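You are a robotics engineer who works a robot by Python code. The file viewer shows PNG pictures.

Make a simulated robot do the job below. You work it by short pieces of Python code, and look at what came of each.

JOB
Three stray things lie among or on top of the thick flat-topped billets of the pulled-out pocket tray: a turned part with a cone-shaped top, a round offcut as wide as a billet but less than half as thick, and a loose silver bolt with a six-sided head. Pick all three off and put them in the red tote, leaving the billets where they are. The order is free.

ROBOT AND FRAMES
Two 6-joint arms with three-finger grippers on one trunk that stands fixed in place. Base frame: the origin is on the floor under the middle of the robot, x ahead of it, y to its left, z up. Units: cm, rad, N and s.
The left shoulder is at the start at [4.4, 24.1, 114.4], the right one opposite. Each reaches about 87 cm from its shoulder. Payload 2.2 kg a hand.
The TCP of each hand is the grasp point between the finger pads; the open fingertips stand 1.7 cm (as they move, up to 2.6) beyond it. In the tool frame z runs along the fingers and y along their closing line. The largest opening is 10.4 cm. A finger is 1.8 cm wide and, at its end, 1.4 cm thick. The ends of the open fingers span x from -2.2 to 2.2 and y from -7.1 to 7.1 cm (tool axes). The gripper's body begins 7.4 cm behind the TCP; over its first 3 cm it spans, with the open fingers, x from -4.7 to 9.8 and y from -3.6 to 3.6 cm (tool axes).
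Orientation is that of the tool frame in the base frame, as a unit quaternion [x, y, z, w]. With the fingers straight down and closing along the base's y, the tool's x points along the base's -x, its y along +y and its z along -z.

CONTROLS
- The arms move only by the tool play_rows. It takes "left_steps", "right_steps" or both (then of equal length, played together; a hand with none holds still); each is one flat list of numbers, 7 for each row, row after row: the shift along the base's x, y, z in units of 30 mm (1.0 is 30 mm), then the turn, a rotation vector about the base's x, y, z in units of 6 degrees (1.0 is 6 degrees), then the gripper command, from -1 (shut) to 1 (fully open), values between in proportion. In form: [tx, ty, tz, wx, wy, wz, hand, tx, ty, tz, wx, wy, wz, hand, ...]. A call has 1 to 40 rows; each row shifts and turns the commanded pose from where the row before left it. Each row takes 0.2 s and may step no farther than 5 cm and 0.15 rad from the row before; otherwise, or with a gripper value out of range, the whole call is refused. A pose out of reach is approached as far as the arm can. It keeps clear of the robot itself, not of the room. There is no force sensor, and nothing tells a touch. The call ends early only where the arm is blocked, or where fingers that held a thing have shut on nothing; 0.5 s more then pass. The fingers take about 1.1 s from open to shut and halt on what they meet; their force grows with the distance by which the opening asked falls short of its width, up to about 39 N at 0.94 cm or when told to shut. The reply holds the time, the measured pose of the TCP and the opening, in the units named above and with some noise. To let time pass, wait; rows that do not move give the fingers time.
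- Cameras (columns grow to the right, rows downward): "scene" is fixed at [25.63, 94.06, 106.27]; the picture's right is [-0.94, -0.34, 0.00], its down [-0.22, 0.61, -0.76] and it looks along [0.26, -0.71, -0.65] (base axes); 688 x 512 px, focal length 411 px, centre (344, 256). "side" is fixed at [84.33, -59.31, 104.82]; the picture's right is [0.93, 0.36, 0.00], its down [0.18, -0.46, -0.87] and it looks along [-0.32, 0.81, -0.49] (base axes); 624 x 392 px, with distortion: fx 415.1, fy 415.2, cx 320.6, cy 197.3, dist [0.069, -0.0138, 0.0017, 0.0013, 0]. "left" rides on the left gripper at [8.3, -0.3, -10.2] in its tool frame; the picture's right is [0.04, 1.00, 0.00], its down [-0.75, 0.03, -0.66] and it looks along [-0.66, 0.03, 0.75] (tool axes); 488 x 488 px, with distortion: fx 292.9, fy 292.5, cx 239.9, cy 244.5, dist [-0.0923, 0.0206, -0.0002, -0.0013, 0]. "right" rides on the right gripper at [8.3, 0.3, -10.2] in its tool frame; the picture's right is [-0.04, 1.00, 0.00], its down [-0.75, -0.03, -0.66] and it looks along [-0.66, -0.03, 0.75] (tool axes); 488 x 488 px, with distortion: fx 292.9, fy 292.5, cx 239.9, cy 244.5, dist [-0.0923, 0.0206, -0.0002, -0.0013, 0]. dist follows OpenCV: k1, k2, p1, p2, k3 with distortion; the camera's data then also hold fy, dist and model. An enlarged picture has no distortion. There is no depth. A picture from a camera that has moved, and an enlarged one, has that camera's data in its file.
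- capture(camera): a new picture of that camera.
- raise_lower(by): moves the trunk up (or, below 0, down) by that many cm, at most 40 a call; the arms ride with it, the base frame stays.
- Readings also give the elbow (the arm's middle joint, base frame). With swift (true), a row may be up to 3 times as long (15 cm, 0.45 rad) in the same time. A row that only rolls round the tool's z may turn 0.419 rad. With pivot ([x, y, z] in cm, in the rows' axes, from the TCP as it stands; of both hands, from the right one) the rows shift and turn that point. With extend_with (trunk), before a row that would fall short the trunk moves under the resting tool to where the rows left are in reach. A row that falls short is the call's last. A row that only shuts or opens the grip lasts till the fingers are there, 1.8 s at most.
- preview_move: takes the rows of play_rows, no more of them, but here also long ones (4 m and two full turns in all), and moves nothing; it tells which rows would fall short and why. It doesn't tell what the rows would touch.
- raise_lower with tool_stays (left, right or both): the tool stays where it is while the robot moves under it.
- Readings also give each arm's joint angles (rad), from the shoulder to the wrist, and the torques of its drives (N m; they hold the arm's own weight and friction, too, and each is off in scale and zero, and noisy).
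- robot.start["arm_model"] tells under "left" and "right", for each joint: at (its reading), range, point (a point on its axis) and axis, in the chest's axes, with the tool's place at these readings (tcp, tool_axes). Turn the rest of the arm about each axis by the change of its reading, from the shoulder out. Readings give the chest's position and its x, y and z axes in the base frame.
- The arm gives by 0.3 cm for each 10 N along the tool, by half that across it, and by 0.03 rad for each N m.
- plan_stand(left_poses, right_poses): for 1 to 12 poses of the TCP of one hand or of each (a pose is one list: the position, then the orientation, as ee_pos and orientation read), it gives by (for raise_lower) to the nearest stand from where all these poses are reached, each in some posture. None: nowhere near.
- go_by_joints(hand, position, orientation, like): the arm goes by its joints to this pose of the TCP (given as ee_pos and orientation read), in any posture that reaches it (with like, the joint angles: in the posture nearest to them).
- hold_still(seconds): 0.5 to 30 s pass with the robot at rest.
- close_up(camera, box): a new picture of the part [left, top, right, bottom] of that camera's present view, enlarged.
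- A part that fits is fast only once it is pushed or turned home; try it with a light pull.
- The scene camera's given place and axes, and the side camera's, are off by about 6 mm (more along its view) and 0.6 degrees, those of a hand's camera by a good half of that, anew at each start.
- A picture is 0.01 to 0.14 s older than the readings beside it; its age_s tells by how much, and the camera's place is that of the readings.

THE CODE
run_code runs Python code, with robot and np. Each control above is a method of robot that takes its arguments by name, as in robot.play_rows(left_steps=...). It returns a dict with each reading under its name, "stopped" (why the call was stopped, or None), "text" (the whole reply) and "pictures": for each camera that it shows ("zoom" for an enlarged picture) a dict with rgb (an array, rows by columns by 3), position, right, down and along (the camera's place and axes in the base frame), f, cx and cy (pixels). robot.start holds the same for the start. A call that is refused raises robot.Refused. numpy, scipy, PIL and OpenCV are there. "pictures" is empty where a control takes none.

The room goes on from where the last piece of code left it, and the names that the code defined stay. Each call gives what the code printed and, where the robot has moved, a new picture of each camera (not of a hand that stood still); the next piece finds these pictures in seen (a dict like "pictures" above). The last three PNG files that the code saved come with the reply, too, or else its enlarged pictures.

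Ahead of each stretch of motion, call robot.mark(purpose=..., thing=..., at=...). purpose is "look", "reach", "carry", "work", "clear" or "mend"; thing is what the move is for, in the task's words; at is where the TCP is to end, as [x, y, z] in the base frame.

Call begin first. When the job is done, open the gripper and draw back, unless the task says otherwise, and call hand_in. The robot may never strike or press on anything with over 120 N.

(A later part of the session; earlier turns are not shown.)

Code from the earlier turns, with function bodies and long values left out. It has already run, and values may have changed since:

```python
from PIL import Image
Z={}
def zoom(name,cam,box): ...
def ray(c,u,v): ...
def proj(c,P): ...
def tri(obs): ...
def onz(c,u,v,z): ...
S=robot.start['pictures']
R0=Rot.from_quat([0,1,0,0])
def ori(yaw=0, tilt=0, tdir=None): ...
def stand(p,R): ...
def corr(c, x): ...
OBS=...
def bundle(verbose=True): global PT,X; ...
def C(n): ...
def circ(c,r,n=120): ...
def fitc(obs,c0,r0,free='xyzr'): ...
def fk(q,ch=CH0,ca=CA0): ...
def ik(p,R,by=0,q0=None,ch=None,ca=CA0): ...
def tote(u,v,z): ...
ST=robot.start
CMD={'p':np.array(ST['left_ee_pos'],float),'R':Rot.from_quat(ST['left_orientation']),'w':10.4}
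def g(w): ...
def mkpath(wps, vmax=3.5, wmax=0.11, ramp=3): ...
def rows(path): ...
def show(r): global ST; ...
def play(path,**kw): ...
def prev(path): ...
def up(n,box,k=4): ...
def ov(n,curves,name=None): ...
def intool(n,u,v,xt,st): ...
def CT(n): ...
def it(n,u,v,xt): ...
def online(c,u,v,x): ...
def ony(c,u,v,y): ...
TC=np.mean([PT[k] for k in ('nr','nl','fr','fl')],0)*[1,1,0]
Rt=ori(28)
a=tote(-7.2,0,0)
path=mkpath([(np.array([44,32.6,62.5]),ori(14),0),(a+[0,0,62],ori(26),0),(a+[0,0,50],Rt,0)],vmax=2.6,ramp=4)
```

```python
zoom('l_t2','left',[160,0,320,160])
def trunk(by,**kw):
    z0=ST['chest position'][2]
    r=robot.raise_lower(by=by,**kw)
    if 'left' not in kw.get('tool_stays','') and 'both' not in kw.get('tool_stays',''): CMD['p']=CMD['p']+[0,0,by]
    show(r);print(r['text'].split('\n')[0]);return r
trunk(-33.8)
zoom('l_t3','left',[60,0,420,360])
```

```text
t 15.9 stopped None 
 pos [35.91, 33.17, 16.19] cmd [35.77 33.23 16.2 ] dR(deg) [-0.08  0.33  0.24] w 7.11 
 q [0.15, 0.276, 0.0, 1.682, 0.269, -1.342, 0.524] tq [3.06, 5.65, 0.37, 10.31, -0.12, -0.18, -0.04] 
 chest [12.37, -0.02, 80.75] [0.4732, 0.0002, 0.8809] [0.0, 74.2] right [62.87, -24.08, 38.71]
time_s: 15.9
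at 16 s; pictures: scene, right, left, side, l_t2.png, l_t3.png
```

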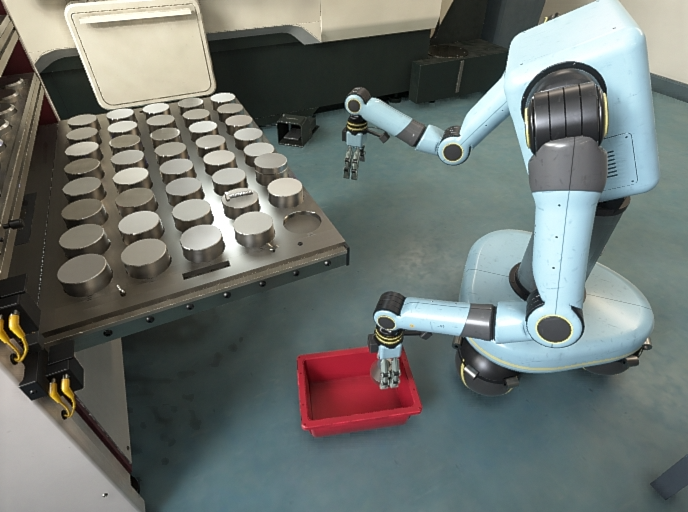

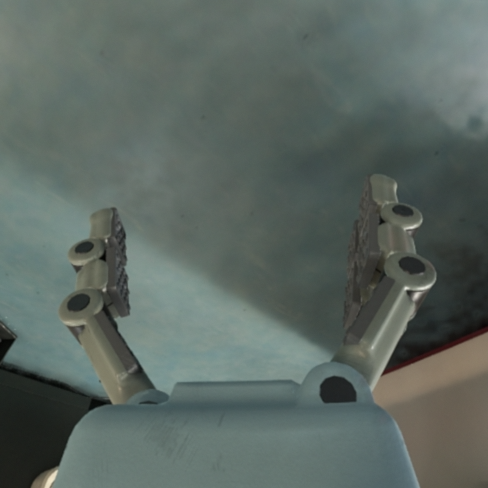

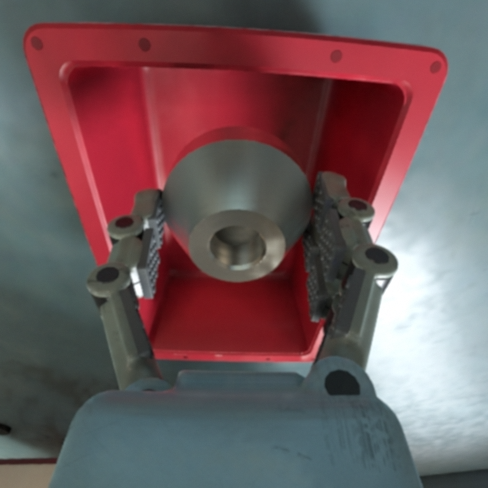

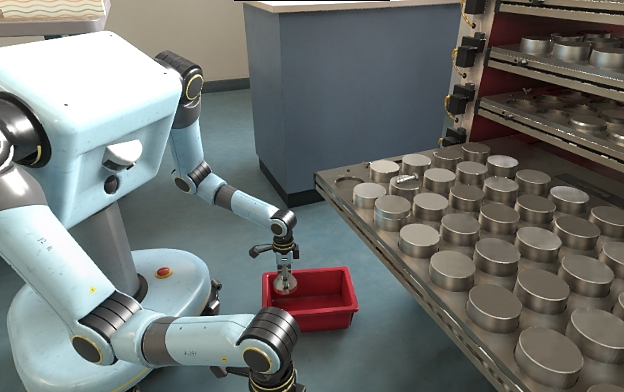

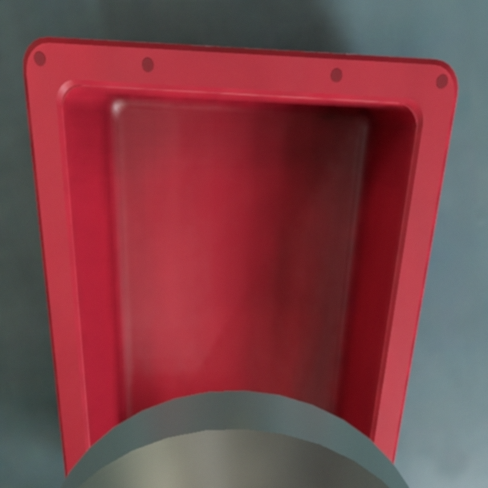

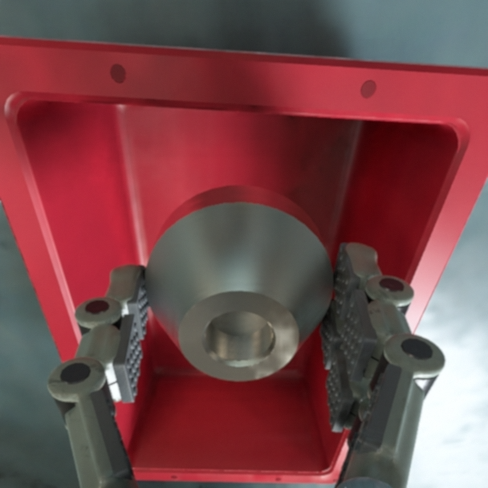

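```python
Z['l_full3']=seen['left']
for k,o in {'nr':[('l_t2',40,58),('l_full3',37,43)],'h1':[('l_t2',148,64),('l_t3',118,73)],'h2':[('l_t2',336,75),('l_t3',368,89)],'nl':[('l_t2',442,81),('l_full3',435,67)],'floor_nr':[('l_t2',118,107)],'h3':[('l_t3',174,477)],'h4':[('l_t3',278,479)]}.items(): OBS[k]+=o
OBS['floor_fr']=[('s_tote',122,238),('l_tote',261,399),('l_t3',158,371)]
OBS['floor_fl']=[('d_tote',449,171),('l_t3',303,375)]
OBS['floor_nl']=[('d_tote',141,194),('l_t2',364,121)]
Xold=dict(X);PTold=dict(PT)
bundle()
TC=np.mean([PT[k] for k in ('nr','nl','fr','fl')],0)*[1,1,0]
TU=PT['fr']+PT['fl']-PT['nr']-PT['nl'];TU[2]=0;TU/=np.linalg.norm(TU);TV=np.cross([0,0,1],TU);print(TC,TU,np.degrees(np.arctan2(TU[1],TU[0])))
def tuv(P): return np.array([(P-TC)@TU,(P-TC)@TV,P[2]])
for k in ('floor_nr','floor_nl','floor_fr','floor_fl'): print(k,tuv(PT[k]))
print(tuv(CMD['p']))
print('outer bottom edge',[tuv(onz(C('d_tote'),u,v,0)) for u,v in [(150,358),(480,329)]],[tuv(onz(C('s_tote'),u,v,0)) for u,v in [(150,477),(535,422)]])
CHL=np.array(ST['chest position']);CAL=np.array(ST['chest axes']).T
for u,t,z in [(-6.4,0,4),(2.5,0,3),(2.5,5,3),(8.5,15,3),(9,18,3.2)]:
    print(u,t,tote(u,0,z),*ik(tote(u,0,z),ori(28,t),ch=CHL,ca=CAL))
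```

```text
rms 0.5850887455250243 {'s': array([-0.22, -0.26,  0.99, -0.5 ,  0.38,  0.32]), 'd': array([-0.47, -0.08,  0.51, -0.11,  0.25,  0.03]), 'l': array([-0.15,  0.03,  0.09,  0.13,  0.3 ,  0.04])}
nr [34.43 21.41 10.55] [0.11 0.1  0.24]
nl [25.49 38.4  10.56] [0.11 0.1  0.24]
fr [59.6  34.65 10.66] [0.12 0.11 0.25]
fl [50.63 51.65 10.63] [0.13 0.11 0.25]
h1 [32.06 25.94 10.58] [0.11 0.1  0.24]
h2 [27.87 33.89 10.58] [0.11 0.1  0.24]
h3 [57.18 39.17 10.58] [0.12 0.11 0.24]
h4 [53.03 47.11 10.58] [0.13 0.11 0.24]
cone [56.84 31.48 58.75] [0.12 0.1  0.22]
B1 [63.93 38.51 58.07] [0.13 0.11 0.22]
A2 [63.75 24.54 58.06] [0.13 0.13 0.22]
off [70.6  17.63 59.67] [0.13 0.14 0.23]
btip [68.9  29.53 58.64] [0.13 0.1  0.22]
bhead [72.69 33.36 59.  ] [0.13 0.1  0.22]
A [53.51 34.83 55.21] [0.12 0.1  0.22]
1 [53.49 28.19 55.18] [0.11 0.1  0.22]
screw [54.35 38.28 55.43] [0.12 0.1  0.23]
floor_nr [35.37 24.62  0.48] [0.12 0.12 0.32]
f1 [56.17 26.41 60.57] [0.13 0.11 0.23]
f3 [57.56 36.35 60.5 ] [0.13 0.11 0.23]
pin1 [56.07 25.87 63.66] [0.13 0.12 0.23]
pin2 [54.84 36.94 63.63] [0.12 0.1  0.22]
pin3 [54.84 36.34 66.56] [0.12 0.1  0.22]
2 [60.38 21.27 55.16] [0.14 0.12 0.25]
floor_fr [56.58 35.52  0.31] [0.14 0.12 0.28]
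floor_fl [49.49 48.81  0.09] [0.14 0.17 0.28]
floor_nl [28.63 37.55  0.4 ] [0.12 0.14 0.3 ]
[42.54 36.53  0.  ] [0.88 0.47 0.  ] 27.769164330461702
floor_nr [-11.89  -7.2    0.48]
floor_nl [-11.83   7.39   0.4 ]
floor_fr [11.95 -7.43  0.31]
floor_fl [11.87  7.63  0.09]
[-7.52  0.23 16.2 ]
outer bottom edge [array([-11.43,  -8.24,   0.  ]), array([11.55, -8.27,  0.  ])] [array([11.73,  8.12,  0.  ]), array([-11.34,   8.22,   0.  ])]
-6.4 0 [36.87 33.54  4.  ] [ 0.37  0.18  0.    1.07  0.22 -0.95  0.38] 0.0 0.58 [13.  30.3 46. ]
2.5 0 [44.75 37.69  3.  ] [ 0.71  0.22  0.    0.58  0.29 -0.83  0.24] 0.0 0.55 [24.3 31.6 47.8]
2.5 5 [44.75 37.69  3.  ] [ 0.63  0.21  0.    0.7   0.25 -0.78  0.3 ] 0.0 0.61 [21.7 31.3 47. ]
8.5 15 [50.06 40.49  3.  ] [ 0.79  0.22  0.    0.41  0.2  -0.49  0.28] 0.0 0.38 [26.9 31.4 48.7]
9 18 [50.5  40.72  3.2 ] [ 0.76  0.21  0.    0.46  0.15 -0.46  0.33] 0.0 0.43 [26.  31.3 48.3]
at 16 s; pictures: none, as the robot has not moved
```

```python
robot.mark(purpose='carry',thing='turned part with a cone-shaped top',at=[float(a) for a in tote(-6.8,0,4.2).round(1)])
path=mkpath([(tote(-6.8,0,11),Rt,0),(tote(-6.8,0,4.2),Rt,0)],vmax=2.0,ramp=4)
if 'every row' in prev(path): play(path)
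zoom('l_c6','left',[100,150,400,400])
zoom('s_c6','scene',[340,355,440,430]);zoom('d_c6','side',[245,255,345,320])
```

```text
10 rows: every row is in reach
t 18.3 stopped None 
 pos [36.52, 33.19, 4.35] cmd [36.52 33.36  4.2 ] dR(deg) [0.   0.   0.24] w 7.11 
 q [0.351, 0.176, 0.0, 1.101, 0.211, -0.967, 0.396] tq [3.98, 4.54, 0.64, 9.37, -0.06, 0.09, 0.01] 
 chest [12.38, -0.02, 80.74] [0.4733, 0.0002, 0.8809] [0.0, 74.2] right [62.73, -24.11, 38.6]
at 18 s; pictures: scene, left, side, l_c6.png, s_c6.png, d_c6.png
```

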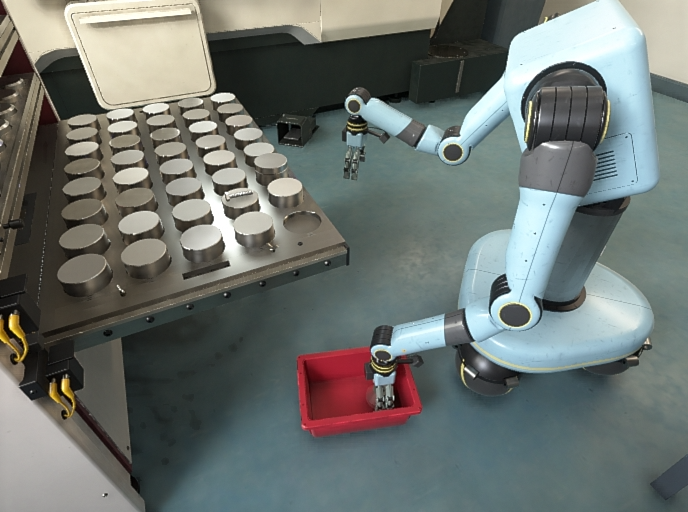

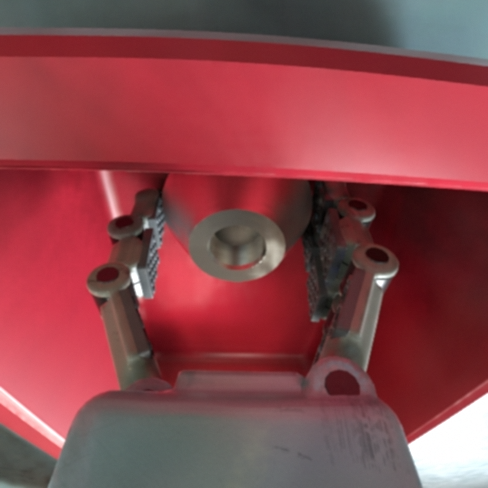

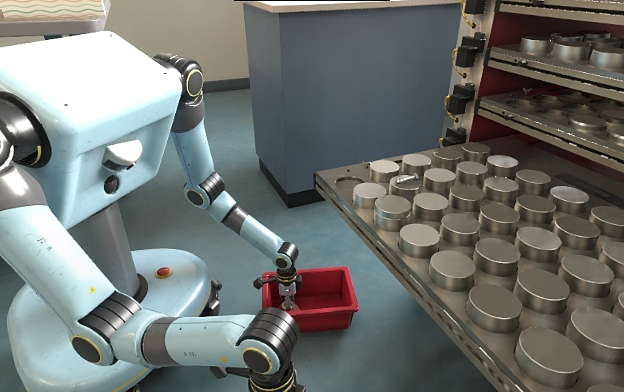

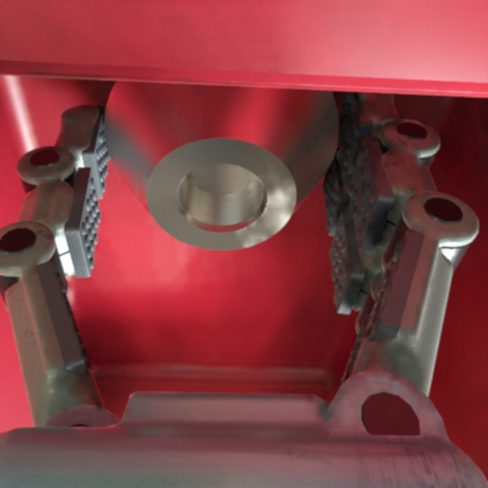

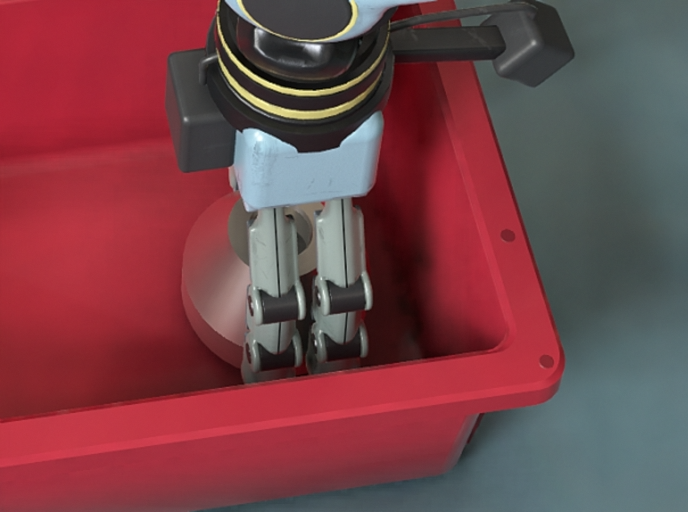

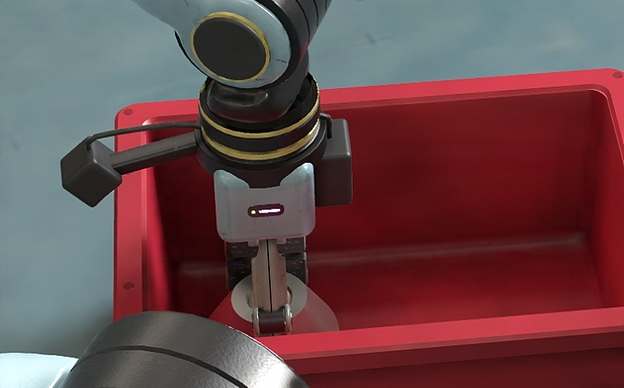

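```python
robot.mark(purpose='clear',thing='turned part with a cone-shaped top',at=[float(a) for a in tote(-6.8,0,16).round(1)])
op=[(CMD['p'],CMD['R'],8.4)]
path=op+[(p,R,8.4) for p,R,w in mkpath([(tote(-6.8,0,16),Rt,8.4)],vmax=3,ramp=2)]
play(path)
zoom('l_t4','left',[60,0,420,360])
# plan the way to the offcut for a few trunk heights
sv=dict(CMD)
OFF=np.array([70.6,17.62,59.67])
for by,t in ((-12,12),(-15,10),(-17,9)):
    CMD['p']=tote(-6.8,0,16+33.8+by)
    Rg=ori(0,t);pg=np.array([70.6,17.62,58.5])-2.7*Rg.apply([0,0,1])
    pa=mkpath([(np.array([44,22,48]),ori(10,10),8.4),(np.array([49,19,66]),ori(0,22),8.4),(pg+[-3,0,5.5],Rg,8.4),(pg+[0,0,4],Rg,8.4)])
    print(by,t,len(pa),[ik(p,R,by)[2] for p,R,w in pa],ik(pg,Rg,by))
CMD.update(sv)
```

```text
t 20.3 stopped None 
 pos [36.58, 33.47, 16.07] cmd [36.52 33.36 16.  ] dR(deg) [0.   0.   0.24] w 8.35 
 q [0.168, 0.274, 0.0, 1.667, 0.265, -1.337, 0.52] tq [2.43, 6.25, 0.16, 9.63, 0.01, -0.11, -0.03] 
 chest [12.36, -0.04, 80.74] [0.4732, 0.0, 0.881] [0.0, 74.2] right [62.74, -24.12, 38.6]
-12 12 19 [0.6, 0.57, 0.53, 0.48, 0.43, 0.38, 0.33, 0.29, 0.26, 0.23, 0.22, 0.22, 0.21, 0.23, 0.26, 0.27, 0.28, 0.29, 0.29] (array([ 1.06, -0.1 ,  0.  ,  0.57, -0.08, -1.34,  0.09]), 0.0, 0.3, array([34.2, 20.6, 85.7]))
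-15 10 19 [0.6, 0.58, 0.54, 0.49, 0.44, 0.39, 0.34, 0.29, 0.25, 0.22, 0.17, 0.13, 0.12, 0.13, 0.17, 0.24, 0.28, 0.29, 0.29] (array([ 1.1 , -0.11,  0.  ,  0.6 , -0.07, -1.44,  0.09]), 0.0, 0.3, array([34.8, 20.6, 83.9]))
-17 9 20 [0.61, 0.58, 0.55, 0.49, 0.44, 0.39, 0.34, 0.29, 0.24, 0.2, 0.15, 0.1, 0.07, 0.06, 0.08, 0.12, 0.19, 0.27, 0.29, 0.29] (array([ 1.13, -0.11,  0.  ,  0.61, -0.07, -1.5 ,  0.09]), 0.0, 0.3, array([35.2, 20.5, 82.6]))
at 20 s; pictures: scene, left, side, l_t4.png
```

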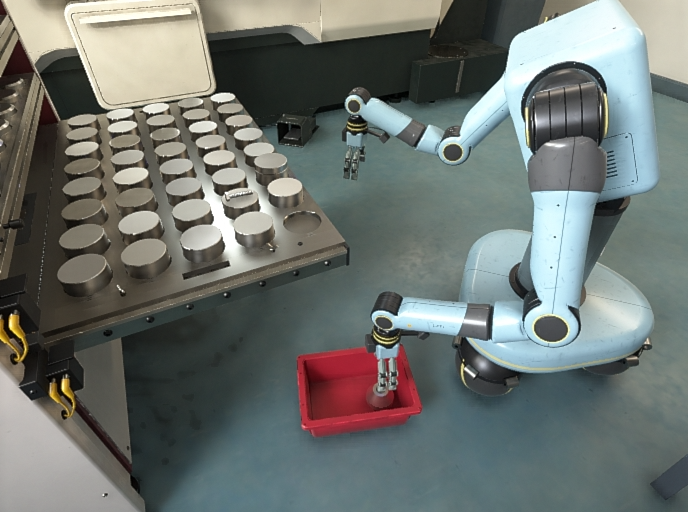

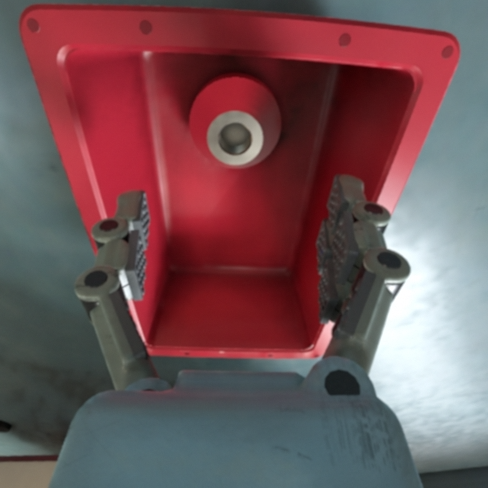

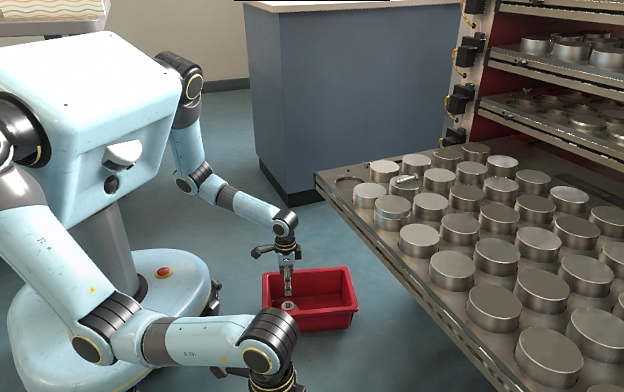

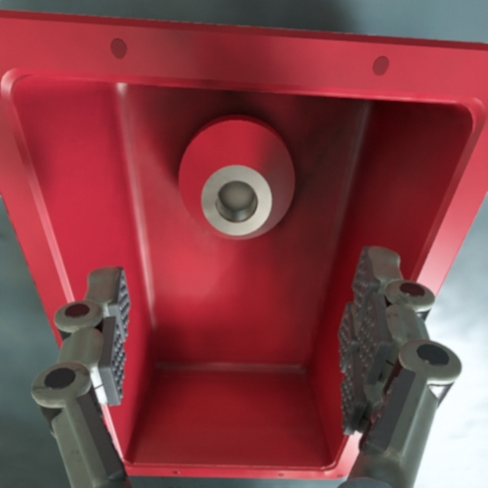

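```python
COR=np.array([45.5,35.2]);E1=np.array([.7071,-.7071]);E2=np.array([.7071,.7071])
def dtray(P):
    a=(P[:2]-COR)@E1;b=(P[:2]-COR)@E2
    return np.linalg.norm([max(0,-a),max(0,-b),max(0,P[2]-55.5,49-P[2])])
def clear(p,R):
    sp=[([0,0,0],3),([0,5,0],2.8),([0,-5,0],2.2),([0,0,-10],5.5),([0,0,-15],5),([0,0,-21.2],6.3),([8.5,0,-10.5],3)]
    return round(min(dtray(p+R.apply(c))-r for c,r in sp),1)
Rg=ori(0,9);zt=Rg.apply([0,0,1])
pg=np.array([70.6,17.62,59.3])+zt*(0.8-2.75);print(pg)
robot.mark(purpose='reach',thing='round offcut',at=[float(a) for a in pg.round(1)])
trunk(18.8)
pa=mkpath([(np.array([41,21,46]),ori(10,10),8.4),(np.array([50,18,67]),ori(0,22),8.4),(pg+[-4,0,5.2],Rg,8.4),(pg-3.8*zt,Rg,8.4)])
for p,R,w in pa: print(p,ik(p,R,ch=np.array(ST['chest position']),ca=np.array(ST['chest axes']).T)[2],clear(p,R))
prev(pa+[(pg,Rg,8.2)])
```

```text
[70.29 17.62 61.23]
t 23.2 stopped None 
 pos [36.52, 33.38, 34.61] cmd [36.52 33.36 34.8 ] dR(deg) [-0.06  0.22  0.35] w 8.35 
 q [0.091, 0.234, 0.0, 1.489, 0.237, -1.358, 0.473] tq [4.02, 5.91, 0.64, 9.9, -0.14, -0.05, 0.13] 
 chest [5.83, -0.04, 99.61] [0.2242, 0.0, 0.9745] [-18.8, 55.4] right [62.84, -24.06, 57.29]
time_s: 23.2
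[36.77 32.69 35.42] 0.62 3.1
[37.27 31.36 36.67] 0.59 3.7
[38.05 29.45 38.61] 0.55 4.5
[39.01 27.33 40.97] 0.49 5.4
[40.02 25.37 43.44] 0.43 6.4
[41.09 23.59 46.02] 0.36 6.4
[42.21 22.05 48.72] 0.3 6.0
[43.4  20.8  51.55] 0.24 5.9
[44.64 19.89 54.48] 0.2 5.5
[45.94 19.36 57.47] 0.17 5.1
[47.5  18.94 60.36] 0.14 5.5
[49.49 18.54 62.97] 0.14 6.5
[52.   18.19 65.09] 0.09 7.6
[55.02 17.94 66.39] 0.06 8.3
[58.3  17.81 66.71] 0.06 8.4
[61.6  17.73 66.52] 0.08 8.1
[64.89 17.67 66.17] 0.14 7.7
[67.33 17.64 65.72] 0.2 7.2
[68.93 17.62 65.27] 0.25 6.8
[69.7  17.62 64.98] 0.28 6.5
21 rows: left hand would fall short: row 9, 10, 11, 12, 13, 14 (row 9: the arm would meet the robot's body; short by 3.3 cm and 0.052 rad; another posture of the arm reaches the last pose; with extend_with the robot looks for a place from which the rows are in reach)
at 23 s; pictures: scene, right, left, side
```

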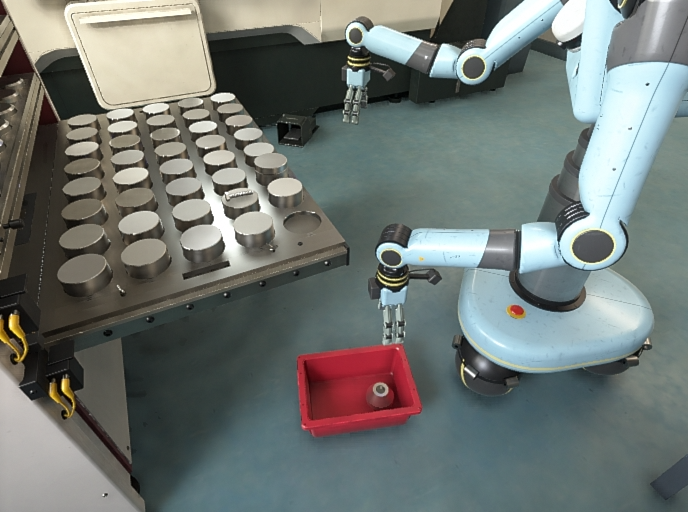

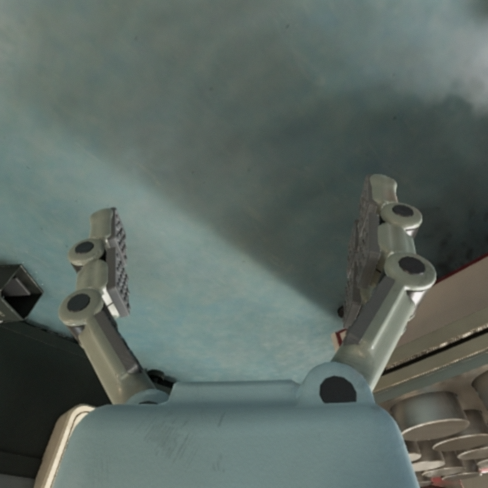

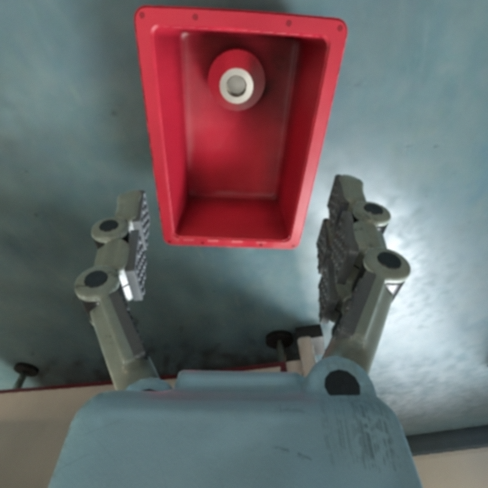

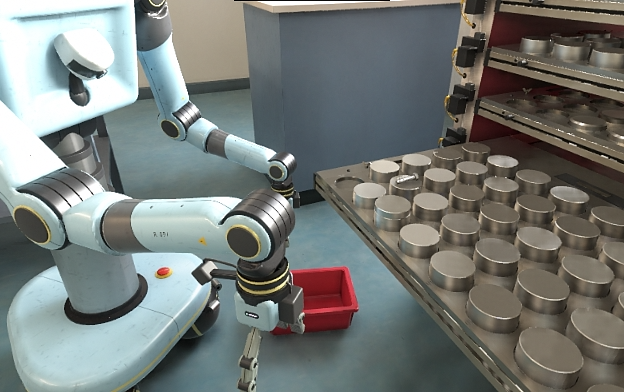

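```python
def chk(pa):
    for p,R,w in pa:
        q,e,m,el=ik(p,R,ch=np.array(ST['chest position']),ca=np.array(ST['chest axes']).T);print(p,'margin',m,'err',e,'elbow',round(q[3],2),'clear',clear(p,R))
Rg=ori(0,2);zt=Rg.apply([0,0,1])
pg=np.array([70.6,17.62,59.3])+zt*(0.8-2.75);print(pg)
pa=mkpath([(np.array([41,25,46]),ori(12,13,0),8.4),(np.array([48,24,66]),ori(2,26,0),8.4),(pg+[-4,0.5,4.6],ori(0,9),8.4),(pg-3.3*zt,Rg,8.4)])
chk(pa+[(pg,Rg,8.2)])
prev(pa+[(pg,Rg,8.2)])
```

```text
[70.53 17.62 61.25]
[36.82 32.8  35.56] margin 0.63 err 0.0 elbow 1.52 clear 3.1
[37.44 31.72 37.1 ] margin 0.61 err 0.0 elbow 1.59 clear 3.8
[38.37 30.18 39.47] margin 0.58 err 0.0 elbow 1.69 clear 4.0
[39.47 28.56 42.32] margin 0.54 err 0.0 elbow 1.79 clear 4.5
[40.6  27.14 45.28] margin 0.5 err 0.0 elbow 1.88 clear 5.1
[41.74 25.98 48.34] margin 0.45 err 0.0 elbow 1.96 clear 3.7
[42.89 25.11 51.49] margin 0.4 err 0.0 elbow 2.03 clear 3.3
[44.05 24.6  54.72] margin 0.34 err 0.0 elbow 2.1 clear 2.7
[45.28 24.37 57.95] margin 0.28 err 0.0 elbow 2.15 clear 2.4
[47.   24.01 60.93] margin 0.21 err 0.0 elbow 2.16 clear 3.6
[49.34 23.42 63.4 ] margin 0.15 err 0.0 elbow 2.13 clear 5.3
[52.25 22.6  65.07] margin 0.1 err 0.0 elbow 2.05 clear 6.7
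[55.48 21.62 65.84] margin 0.08 err 0.0 elbow 1.92 clear 7.5
[58.78 20.58 65.9 ] margin 0.08 err 0.0 elbow 1.75 clear 7.4
[62.1  19.59 65.78] margin 0.1 err 0.0 elbow 1.55 clear 7.3
[65.43 18.67 65.52] margin 0.14 err 0.0 elbow 1.31 clear 7.0
[67.93 18.07 65.16] margin 0.2 err 0.0 elbow 1.08 clear 6.7
[69.59 17.74 64.79] margin 0.25 err 0.0 elbow 0.88 clear 6.3
[70.42 17.62 64.55] margin 0.29 err 0.0 elbow 0.74 clear 6.0
[70.53 17.62 61.25] margin 0.3 err 0.0 elbow 0.64 clear 2.7
20 rows: every row is in reach
at 23 s; pictures: scene, side
```

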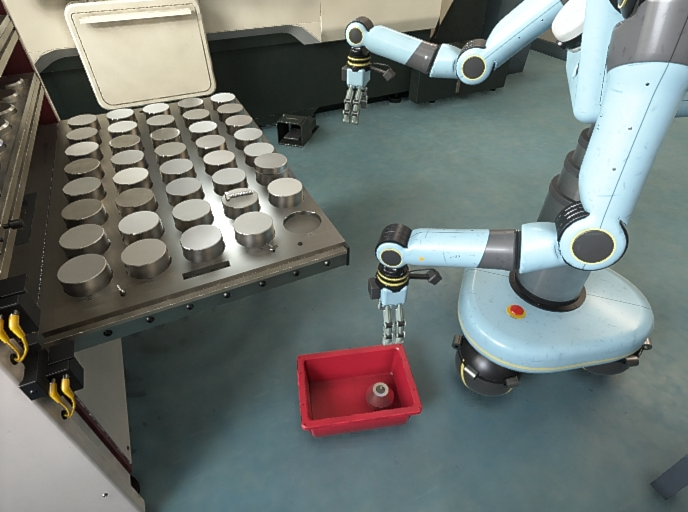

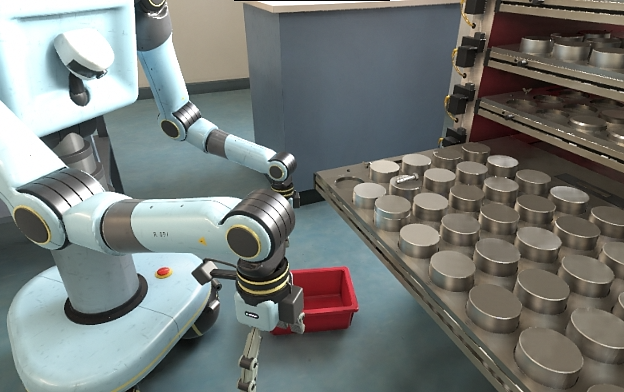

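```python
robot.mark(purpose='reach',thing='round offcut',at=[float(a) for a in pg.round(1)])
play(pa)
zoom('l_o1','left',[90,70,410,390])
zoom('s_o1','scene',[225,125,315,195]);zoom('d_o1','side',[345,160,455,235])
print(Z['l_o1']['position'])
```

```text
t 27.5 stopped None 
 pos [70.27, 17.67, 64.49] cmd [70.42 17.62 64.55] dR(deg) [-0.11  0.28 -0.  ] w 8.35 
 q [1.216, -0.11, 0.0, 0.757, -0.063, -1.721, 0.084] tq [17.52, -1.66, 0.56, 11.39, 0.02, 0.07, 0.0] 
 chest [5.85, -0.04, 99.62] [0.2244, 0.0, 0.9745] [-18.8, 55.4] right [62.87, -24.13, 57.31]
[61.55 17.3  74.35]
at 27 s; pictures: scene, left, side, l_o1.png, s_o1.png, d_o1.png
```

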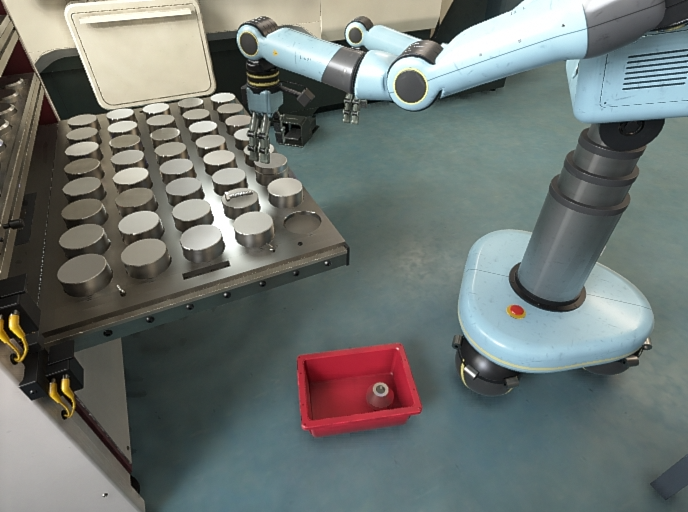

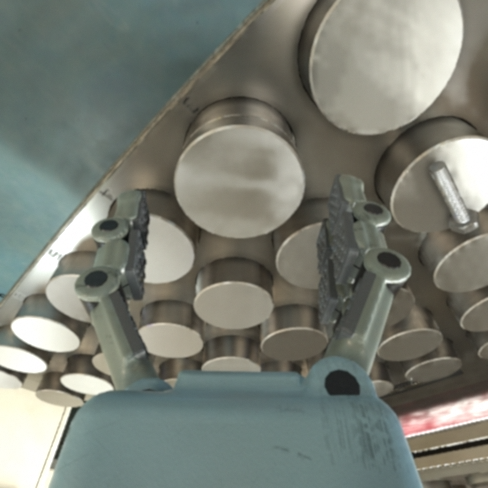

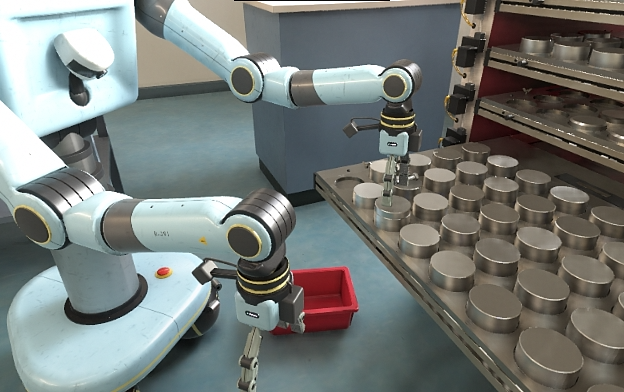

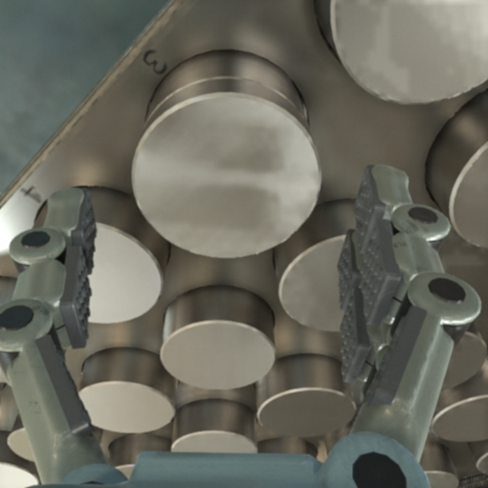

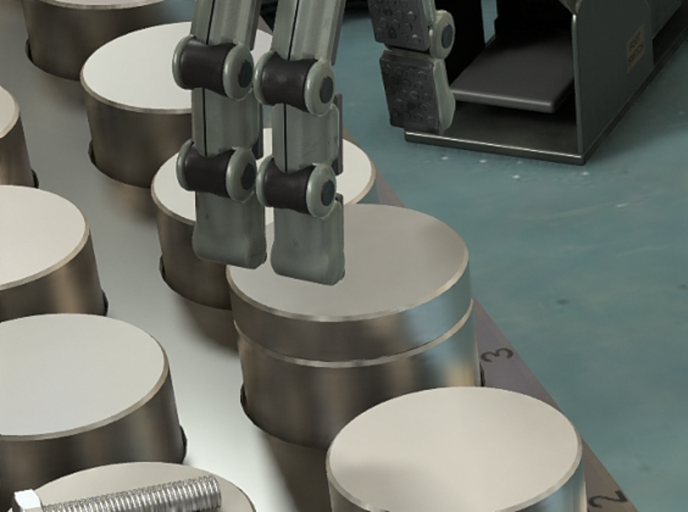

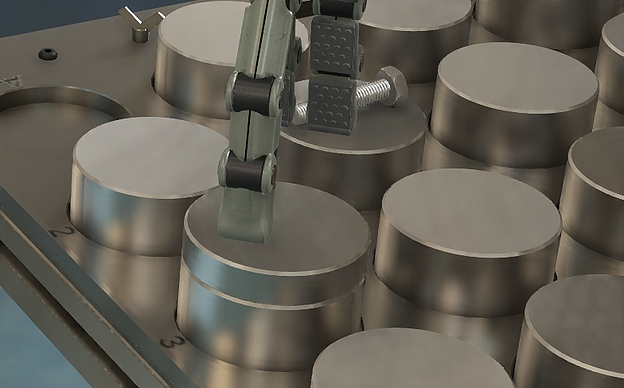

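```python
ot=fitc([('l_o1',[(132,175),(321,175),(226,93),(226,258)]),('s_o1',[(228,270),(469,258),(345,322)]),('d_o1',[(184,222),(370,237),(280,277)])],OFF,3.8);print(ot)
c=[ot[0]['x'],ot[0]['y'],58.1]
print('seam',fitc([('l_o1',[(226,77)]),('s_o1',[(345,363)]),('d_o1',[(280,306)])],c,3.83,'z'))
p2=tri([(C('l_o1'),422,215),(C('s_o1'),328,193)]);p1=tri([(C('l_o1'),35,239),(C('s_o1'),447,36)]);print(p2,p1)
print('finger centre',(p2[0][0]+2.2+p1[0][0]+.95)/2,(p1[0][1]+p2[0][1])/2,'tips',(p1[0][2]+p2[0][2])/2-3.16+.05)
zoom('l_b3','left',[378,135,488,245])
```

```text
({'x': 70.68, 'y': 17.59, 'z': 59.59, 'r': 3.79}, array([-0.04,  0.01, -0.12,  0.11, -0.09,  0.08,  0.04,  0.03, -0.04,  0.01]))
seam ({'x': 70.68, 'y': 17.59, 'z': 58.21, 'r': 3.83}, array([-0.08,  0.07, -0.06]))
(array([67.99, 22.77, 64.95]), [0.06, 0.06]) (array([69.24, 12.14, 65.03]), [0.06, 0.06])
finger centre 70.19 17.455 tips 61.88000000000001
at 27 s; pictures: l_b3.png
```

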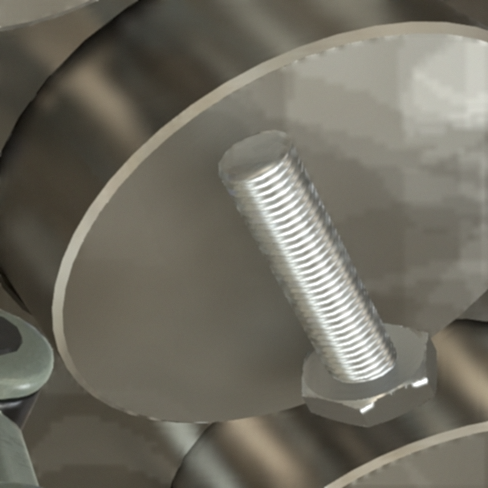

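```python
pg=np.array([70.75,17.7,61.3])
robot.mark(purpose='reach',thing='round offcut',at=[float(a) for a in pg])
path=mkpath([(pg+[0,0,2],Rg,8.4),(pg,Rg,8.4)],vmax=1.6,ramp=2)
play(path+[(pg,Rg,8.4),(pg,Rg,0)])
zoom('l_o2','left',[100,120,400,420])
zoom('s_o2','scene',[225,125,315,195]);zoom('d_o2','side',[345,170,455,245])
```

```text
t 30.3 stopped None 
 pos [70.74, 17.7, 61.23] cmd [70.75 17.7  61.3 ] dR(deg) [-0.12  0.17  0.23] w 7.25 
 q [1.237, -0.105, 0.0, 0.616, -0.056, -1.599, 0.087] tq [18.71, -2.91, 0.45, 11.05, -0.21, 0.02, 0.0] 
 chest [5.87, -0.04, 99.61] [0.2247, 0.0, 0.9744] [-18.8, 55.4] right [62.88, -24.15, 57.31]
at 30 s; pictures: scene, left, side, l_o2.png, s_o2.png, d_o2.png
```

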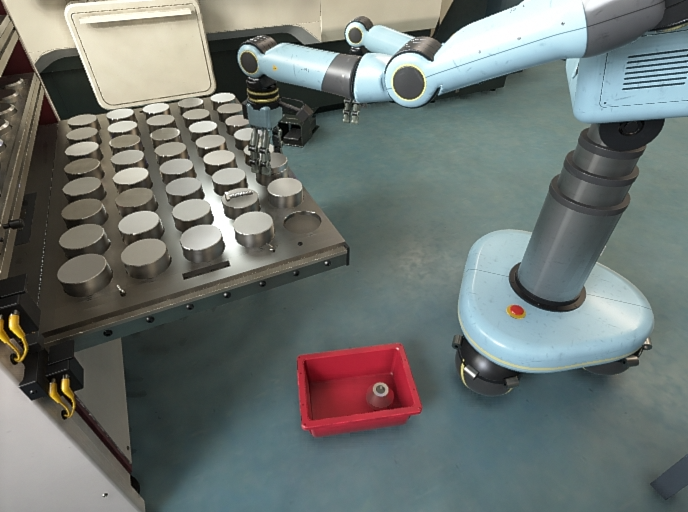

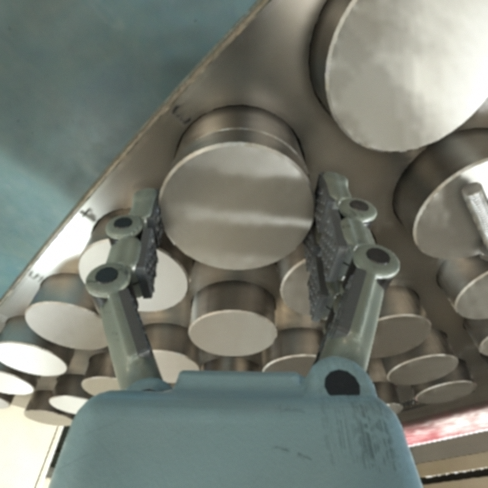

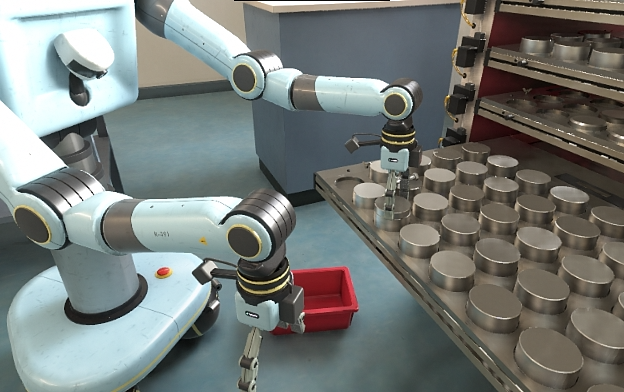

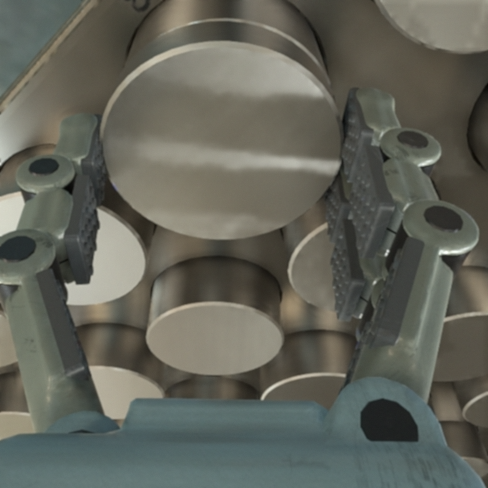

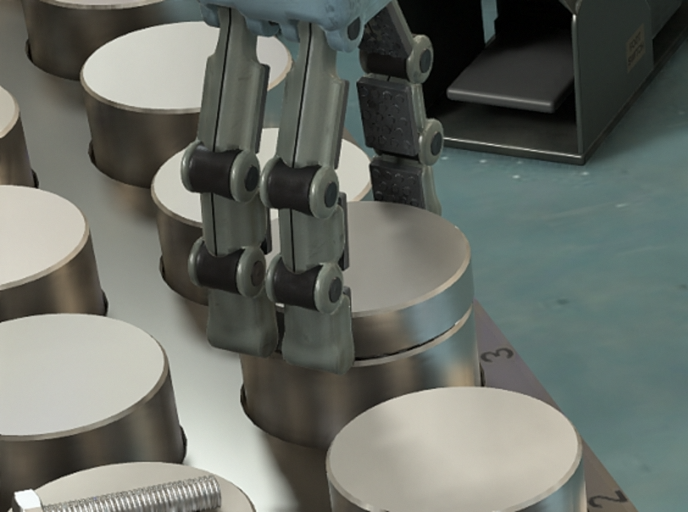

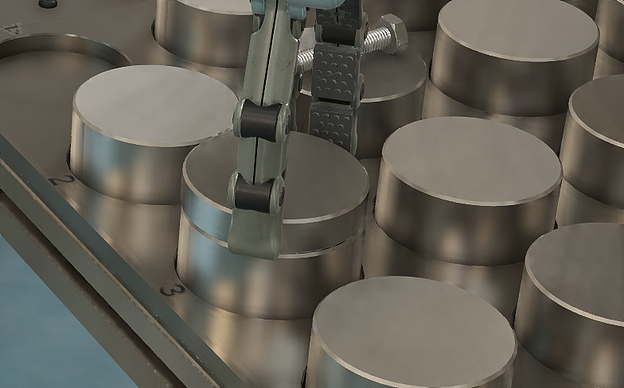

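```python
po=tote(2.0,0,3.6)
robot.mark(purpose='carry',thing='round offcut',at=[float(a) for a in po.round(1)])
play(mkpath([(pg+[0,0,3],Rg,0)],vmax=1.3,ramp=2))
zoom('l_o3','left',[100,120,400,420]);zoom('d_o3','side',[345,170,455,245])
pa=mkpath([(pg+[-4,0.5,3.8],ori(0,8),0),(np.array([45.5,24,65]),ori(2,26,0),0),(np.array([40,25,48]),ori(12,13,0),0),(np.array([38.5,30.5,35.5]),ori(22,3,10),0)],vmax=3.0,ramp=3)
chk(pa);prev(pa)
```

```text
t 31.6 stopped None 
 pos [70.91, 17.83, 64.4] cmd [70.75 17.7  64.3 ] dR(deg) [-0.    0.28  0.23] w 7.22 
 q [1.243, -0.103, 0.0, 0.707, -0.056, -1.695, 0.082] tq [17.96, -2.06, 0.53, 10.34, -0.09, 0.06, 0.02] 
 chest [5.85, -0.04, 99.62] [0.2244, 0.0, 0.9745] [-18.8, 55.4] right [62.87, -24.15, 57.32]
[69.95 17.81 64.44] margin 0.28 err 0.0 elbow 0.83 clear 5.9
[68.36 18.1  64.64] margin 0.22 err 0.0 elbow 1.03 clear 6.1
[65.96 18.6  64.84] margin 0.16 err 0.0 elbow 1.25 clear 6.3
[63.18 19.26 64.97] margin 0.12 err 0.0 elbow 1.45 clear 6.5
[60.41 19.96 65.03] margin 0.1 err 0.0 elbow 1.63 clear 6.5
[57.64 20.69 65.05] margin 0.08 err 0.0 elbow 1.78 clear 6.7
[54.88 21.44 65.01] margin 0.08 err 0.0 elbow 1.92 clear 6.7
[52.14 22.18 64.68] margin 0.09 err 0.0 elbow 2.03 clear 6.4
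[49.48 22.88 63.91] margin 0.12 err 0.0 elbow 2.13 clear 5.9
[47.03 23.51 62.59] margin 0.16 err 0.0 elbow 2.2 clear 5.2
[44.97 24.02 60.68] margin 0.21 err 0.0 elbow 2.22 clear 4.3
[43.46 24.36 58.28] margin 0.27 err 0.0 elbow 2.21 clear 3.7
[42.47 24.57 55.61] margin 0.32 err 0.0 elbow 2.16 clear 3.8
[41.68 24.91 52.88] margin 0.37 err 0.0 elbow 2.1 clear 4.2
[41.   25.44 50.16] margin 0.41 err 0.0 elbow 2.04 clear 4.5
[40.4  26.13 47.44] margin 0.46 err 0.0 elbow 1.96 clear 4.9
[39.88 26.94 44.75] margin 0.5 err 0.0 elbow 1.88 clear 5.7
[39.42 27.85 42.08] margin 0.52 err 0.0 elbow 1.78 clear 5.1
[39.02 28.86 39.43] margin 0.54 err 0.0 elbow 1.68 clear 4.4
[38.75 29.66 37.46] margin 0.55 err 0.0 elbow 1.6 clear 4.0
[38.58 30.22 36.15] margin 0.56 err 0.0 elbow 1.54 clear 3.6
[38.5 30.5 35.5] margin 0.56 err 0.0 elbow 1.51 clear 3.2
22 rows: every row is in reach
at 32 s; pictures: scene, left, side, l_o3.png, d_o3.png
```

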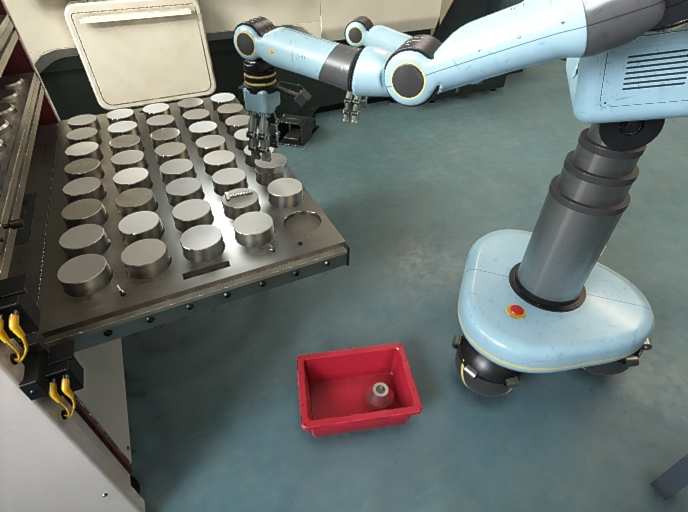

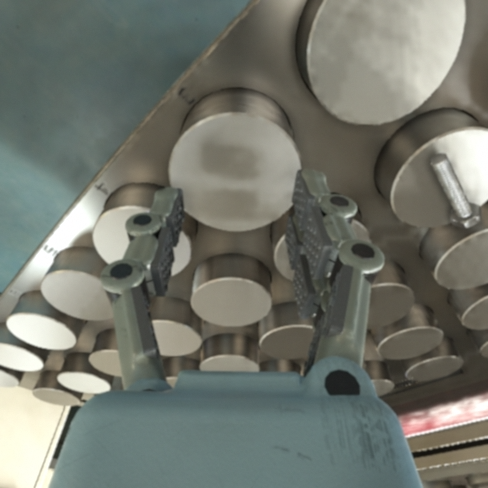

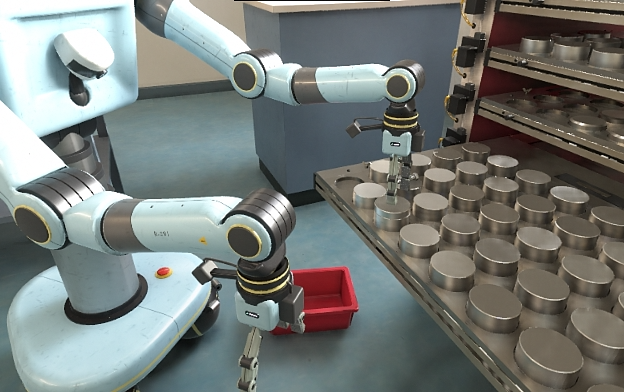

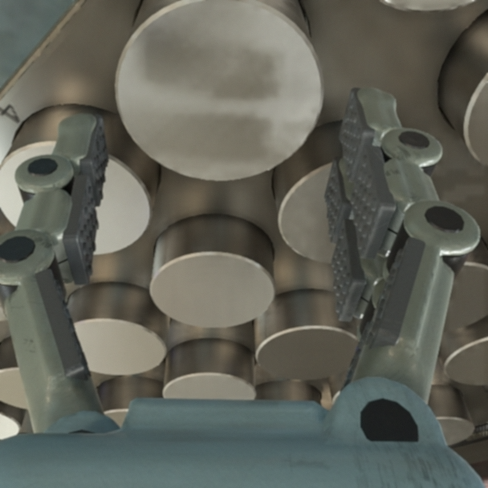

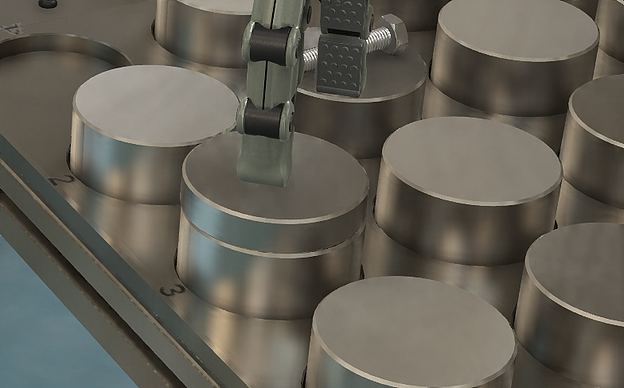

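```python
r=robot.hold_still(seconds=0.5);show(r);print(r['text'])
zoom('l_o4','left',[90,70,410,390]);zoom('s_o4','scene',[225,125,315,195])
a=np.hstack([up('s_o1',[215,190,495,450],2),up('s_o2',[215,190,495,450],2),up('s_o4',[215,190,495,450],2)]);Image.fromarray(a).save('cmp.png')
```

```text
t 33.0 stopped None 
 pos [70.82, 17.88, 64.55] cmd [70.75 17.7  64.3 ] dR(deg) [-0.    0.28  0.23] w 0.03 
 q [1.248, -0.103, 0.0, 0.698, -0.056, -1.693, 0.082] tq [18.05, -1.57, 0.41, 10.8, -0.12, 0.06, -0.01] 
 chest [5.85, -0.04, 99.62] [0.2244, 0.0, 0.9745] [-18.8, 55.4] right [62.87, -24.15, 57.32]
time_s: 33.0
left_ee_pos: [70.82, 17.88, 64.55]
left_orientation: [-0.002, 1.0, 0.0, 0.015]
left_width: 0.03
left_joint angles: [1.248, -0.103, 0.0, 0.698, -0.056, -1.693, 0.082]
left_joint torques: [18.05, -1.57, 0.41, 10.8, -0.12, 0.06, -0.01]
left_elbow: [38.46, 20.62, 84.02]
right_ee_pos: [62.87, -24.15, 57.32]
right_orientation: [0.0, 1.0, 0.0, 0.001]
right_width: 10.42
right_joint angles: [0.89, 0.0, 0.0, 1.148, 0.002, -1.812, 0.0]
right_joint torques: [18.96, -0.5, -1.15, 6.82, 0.28, -0.11, -0.1]
right_elbow: [31.36, -23.88, 74.06]
trunk travel left (down, up): [-18.8, 55.4]
chest position: [5.85, -0.04, 99.62]
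chest axes: [[0.9745, 0.0, -0.2244], [0.0, 1.0, 0.0], [0.2244, 0.0, 0.9745]]
at 33 s; pictures: scene, left, side, l_o4.png, s_o4.png, cmp.png
```

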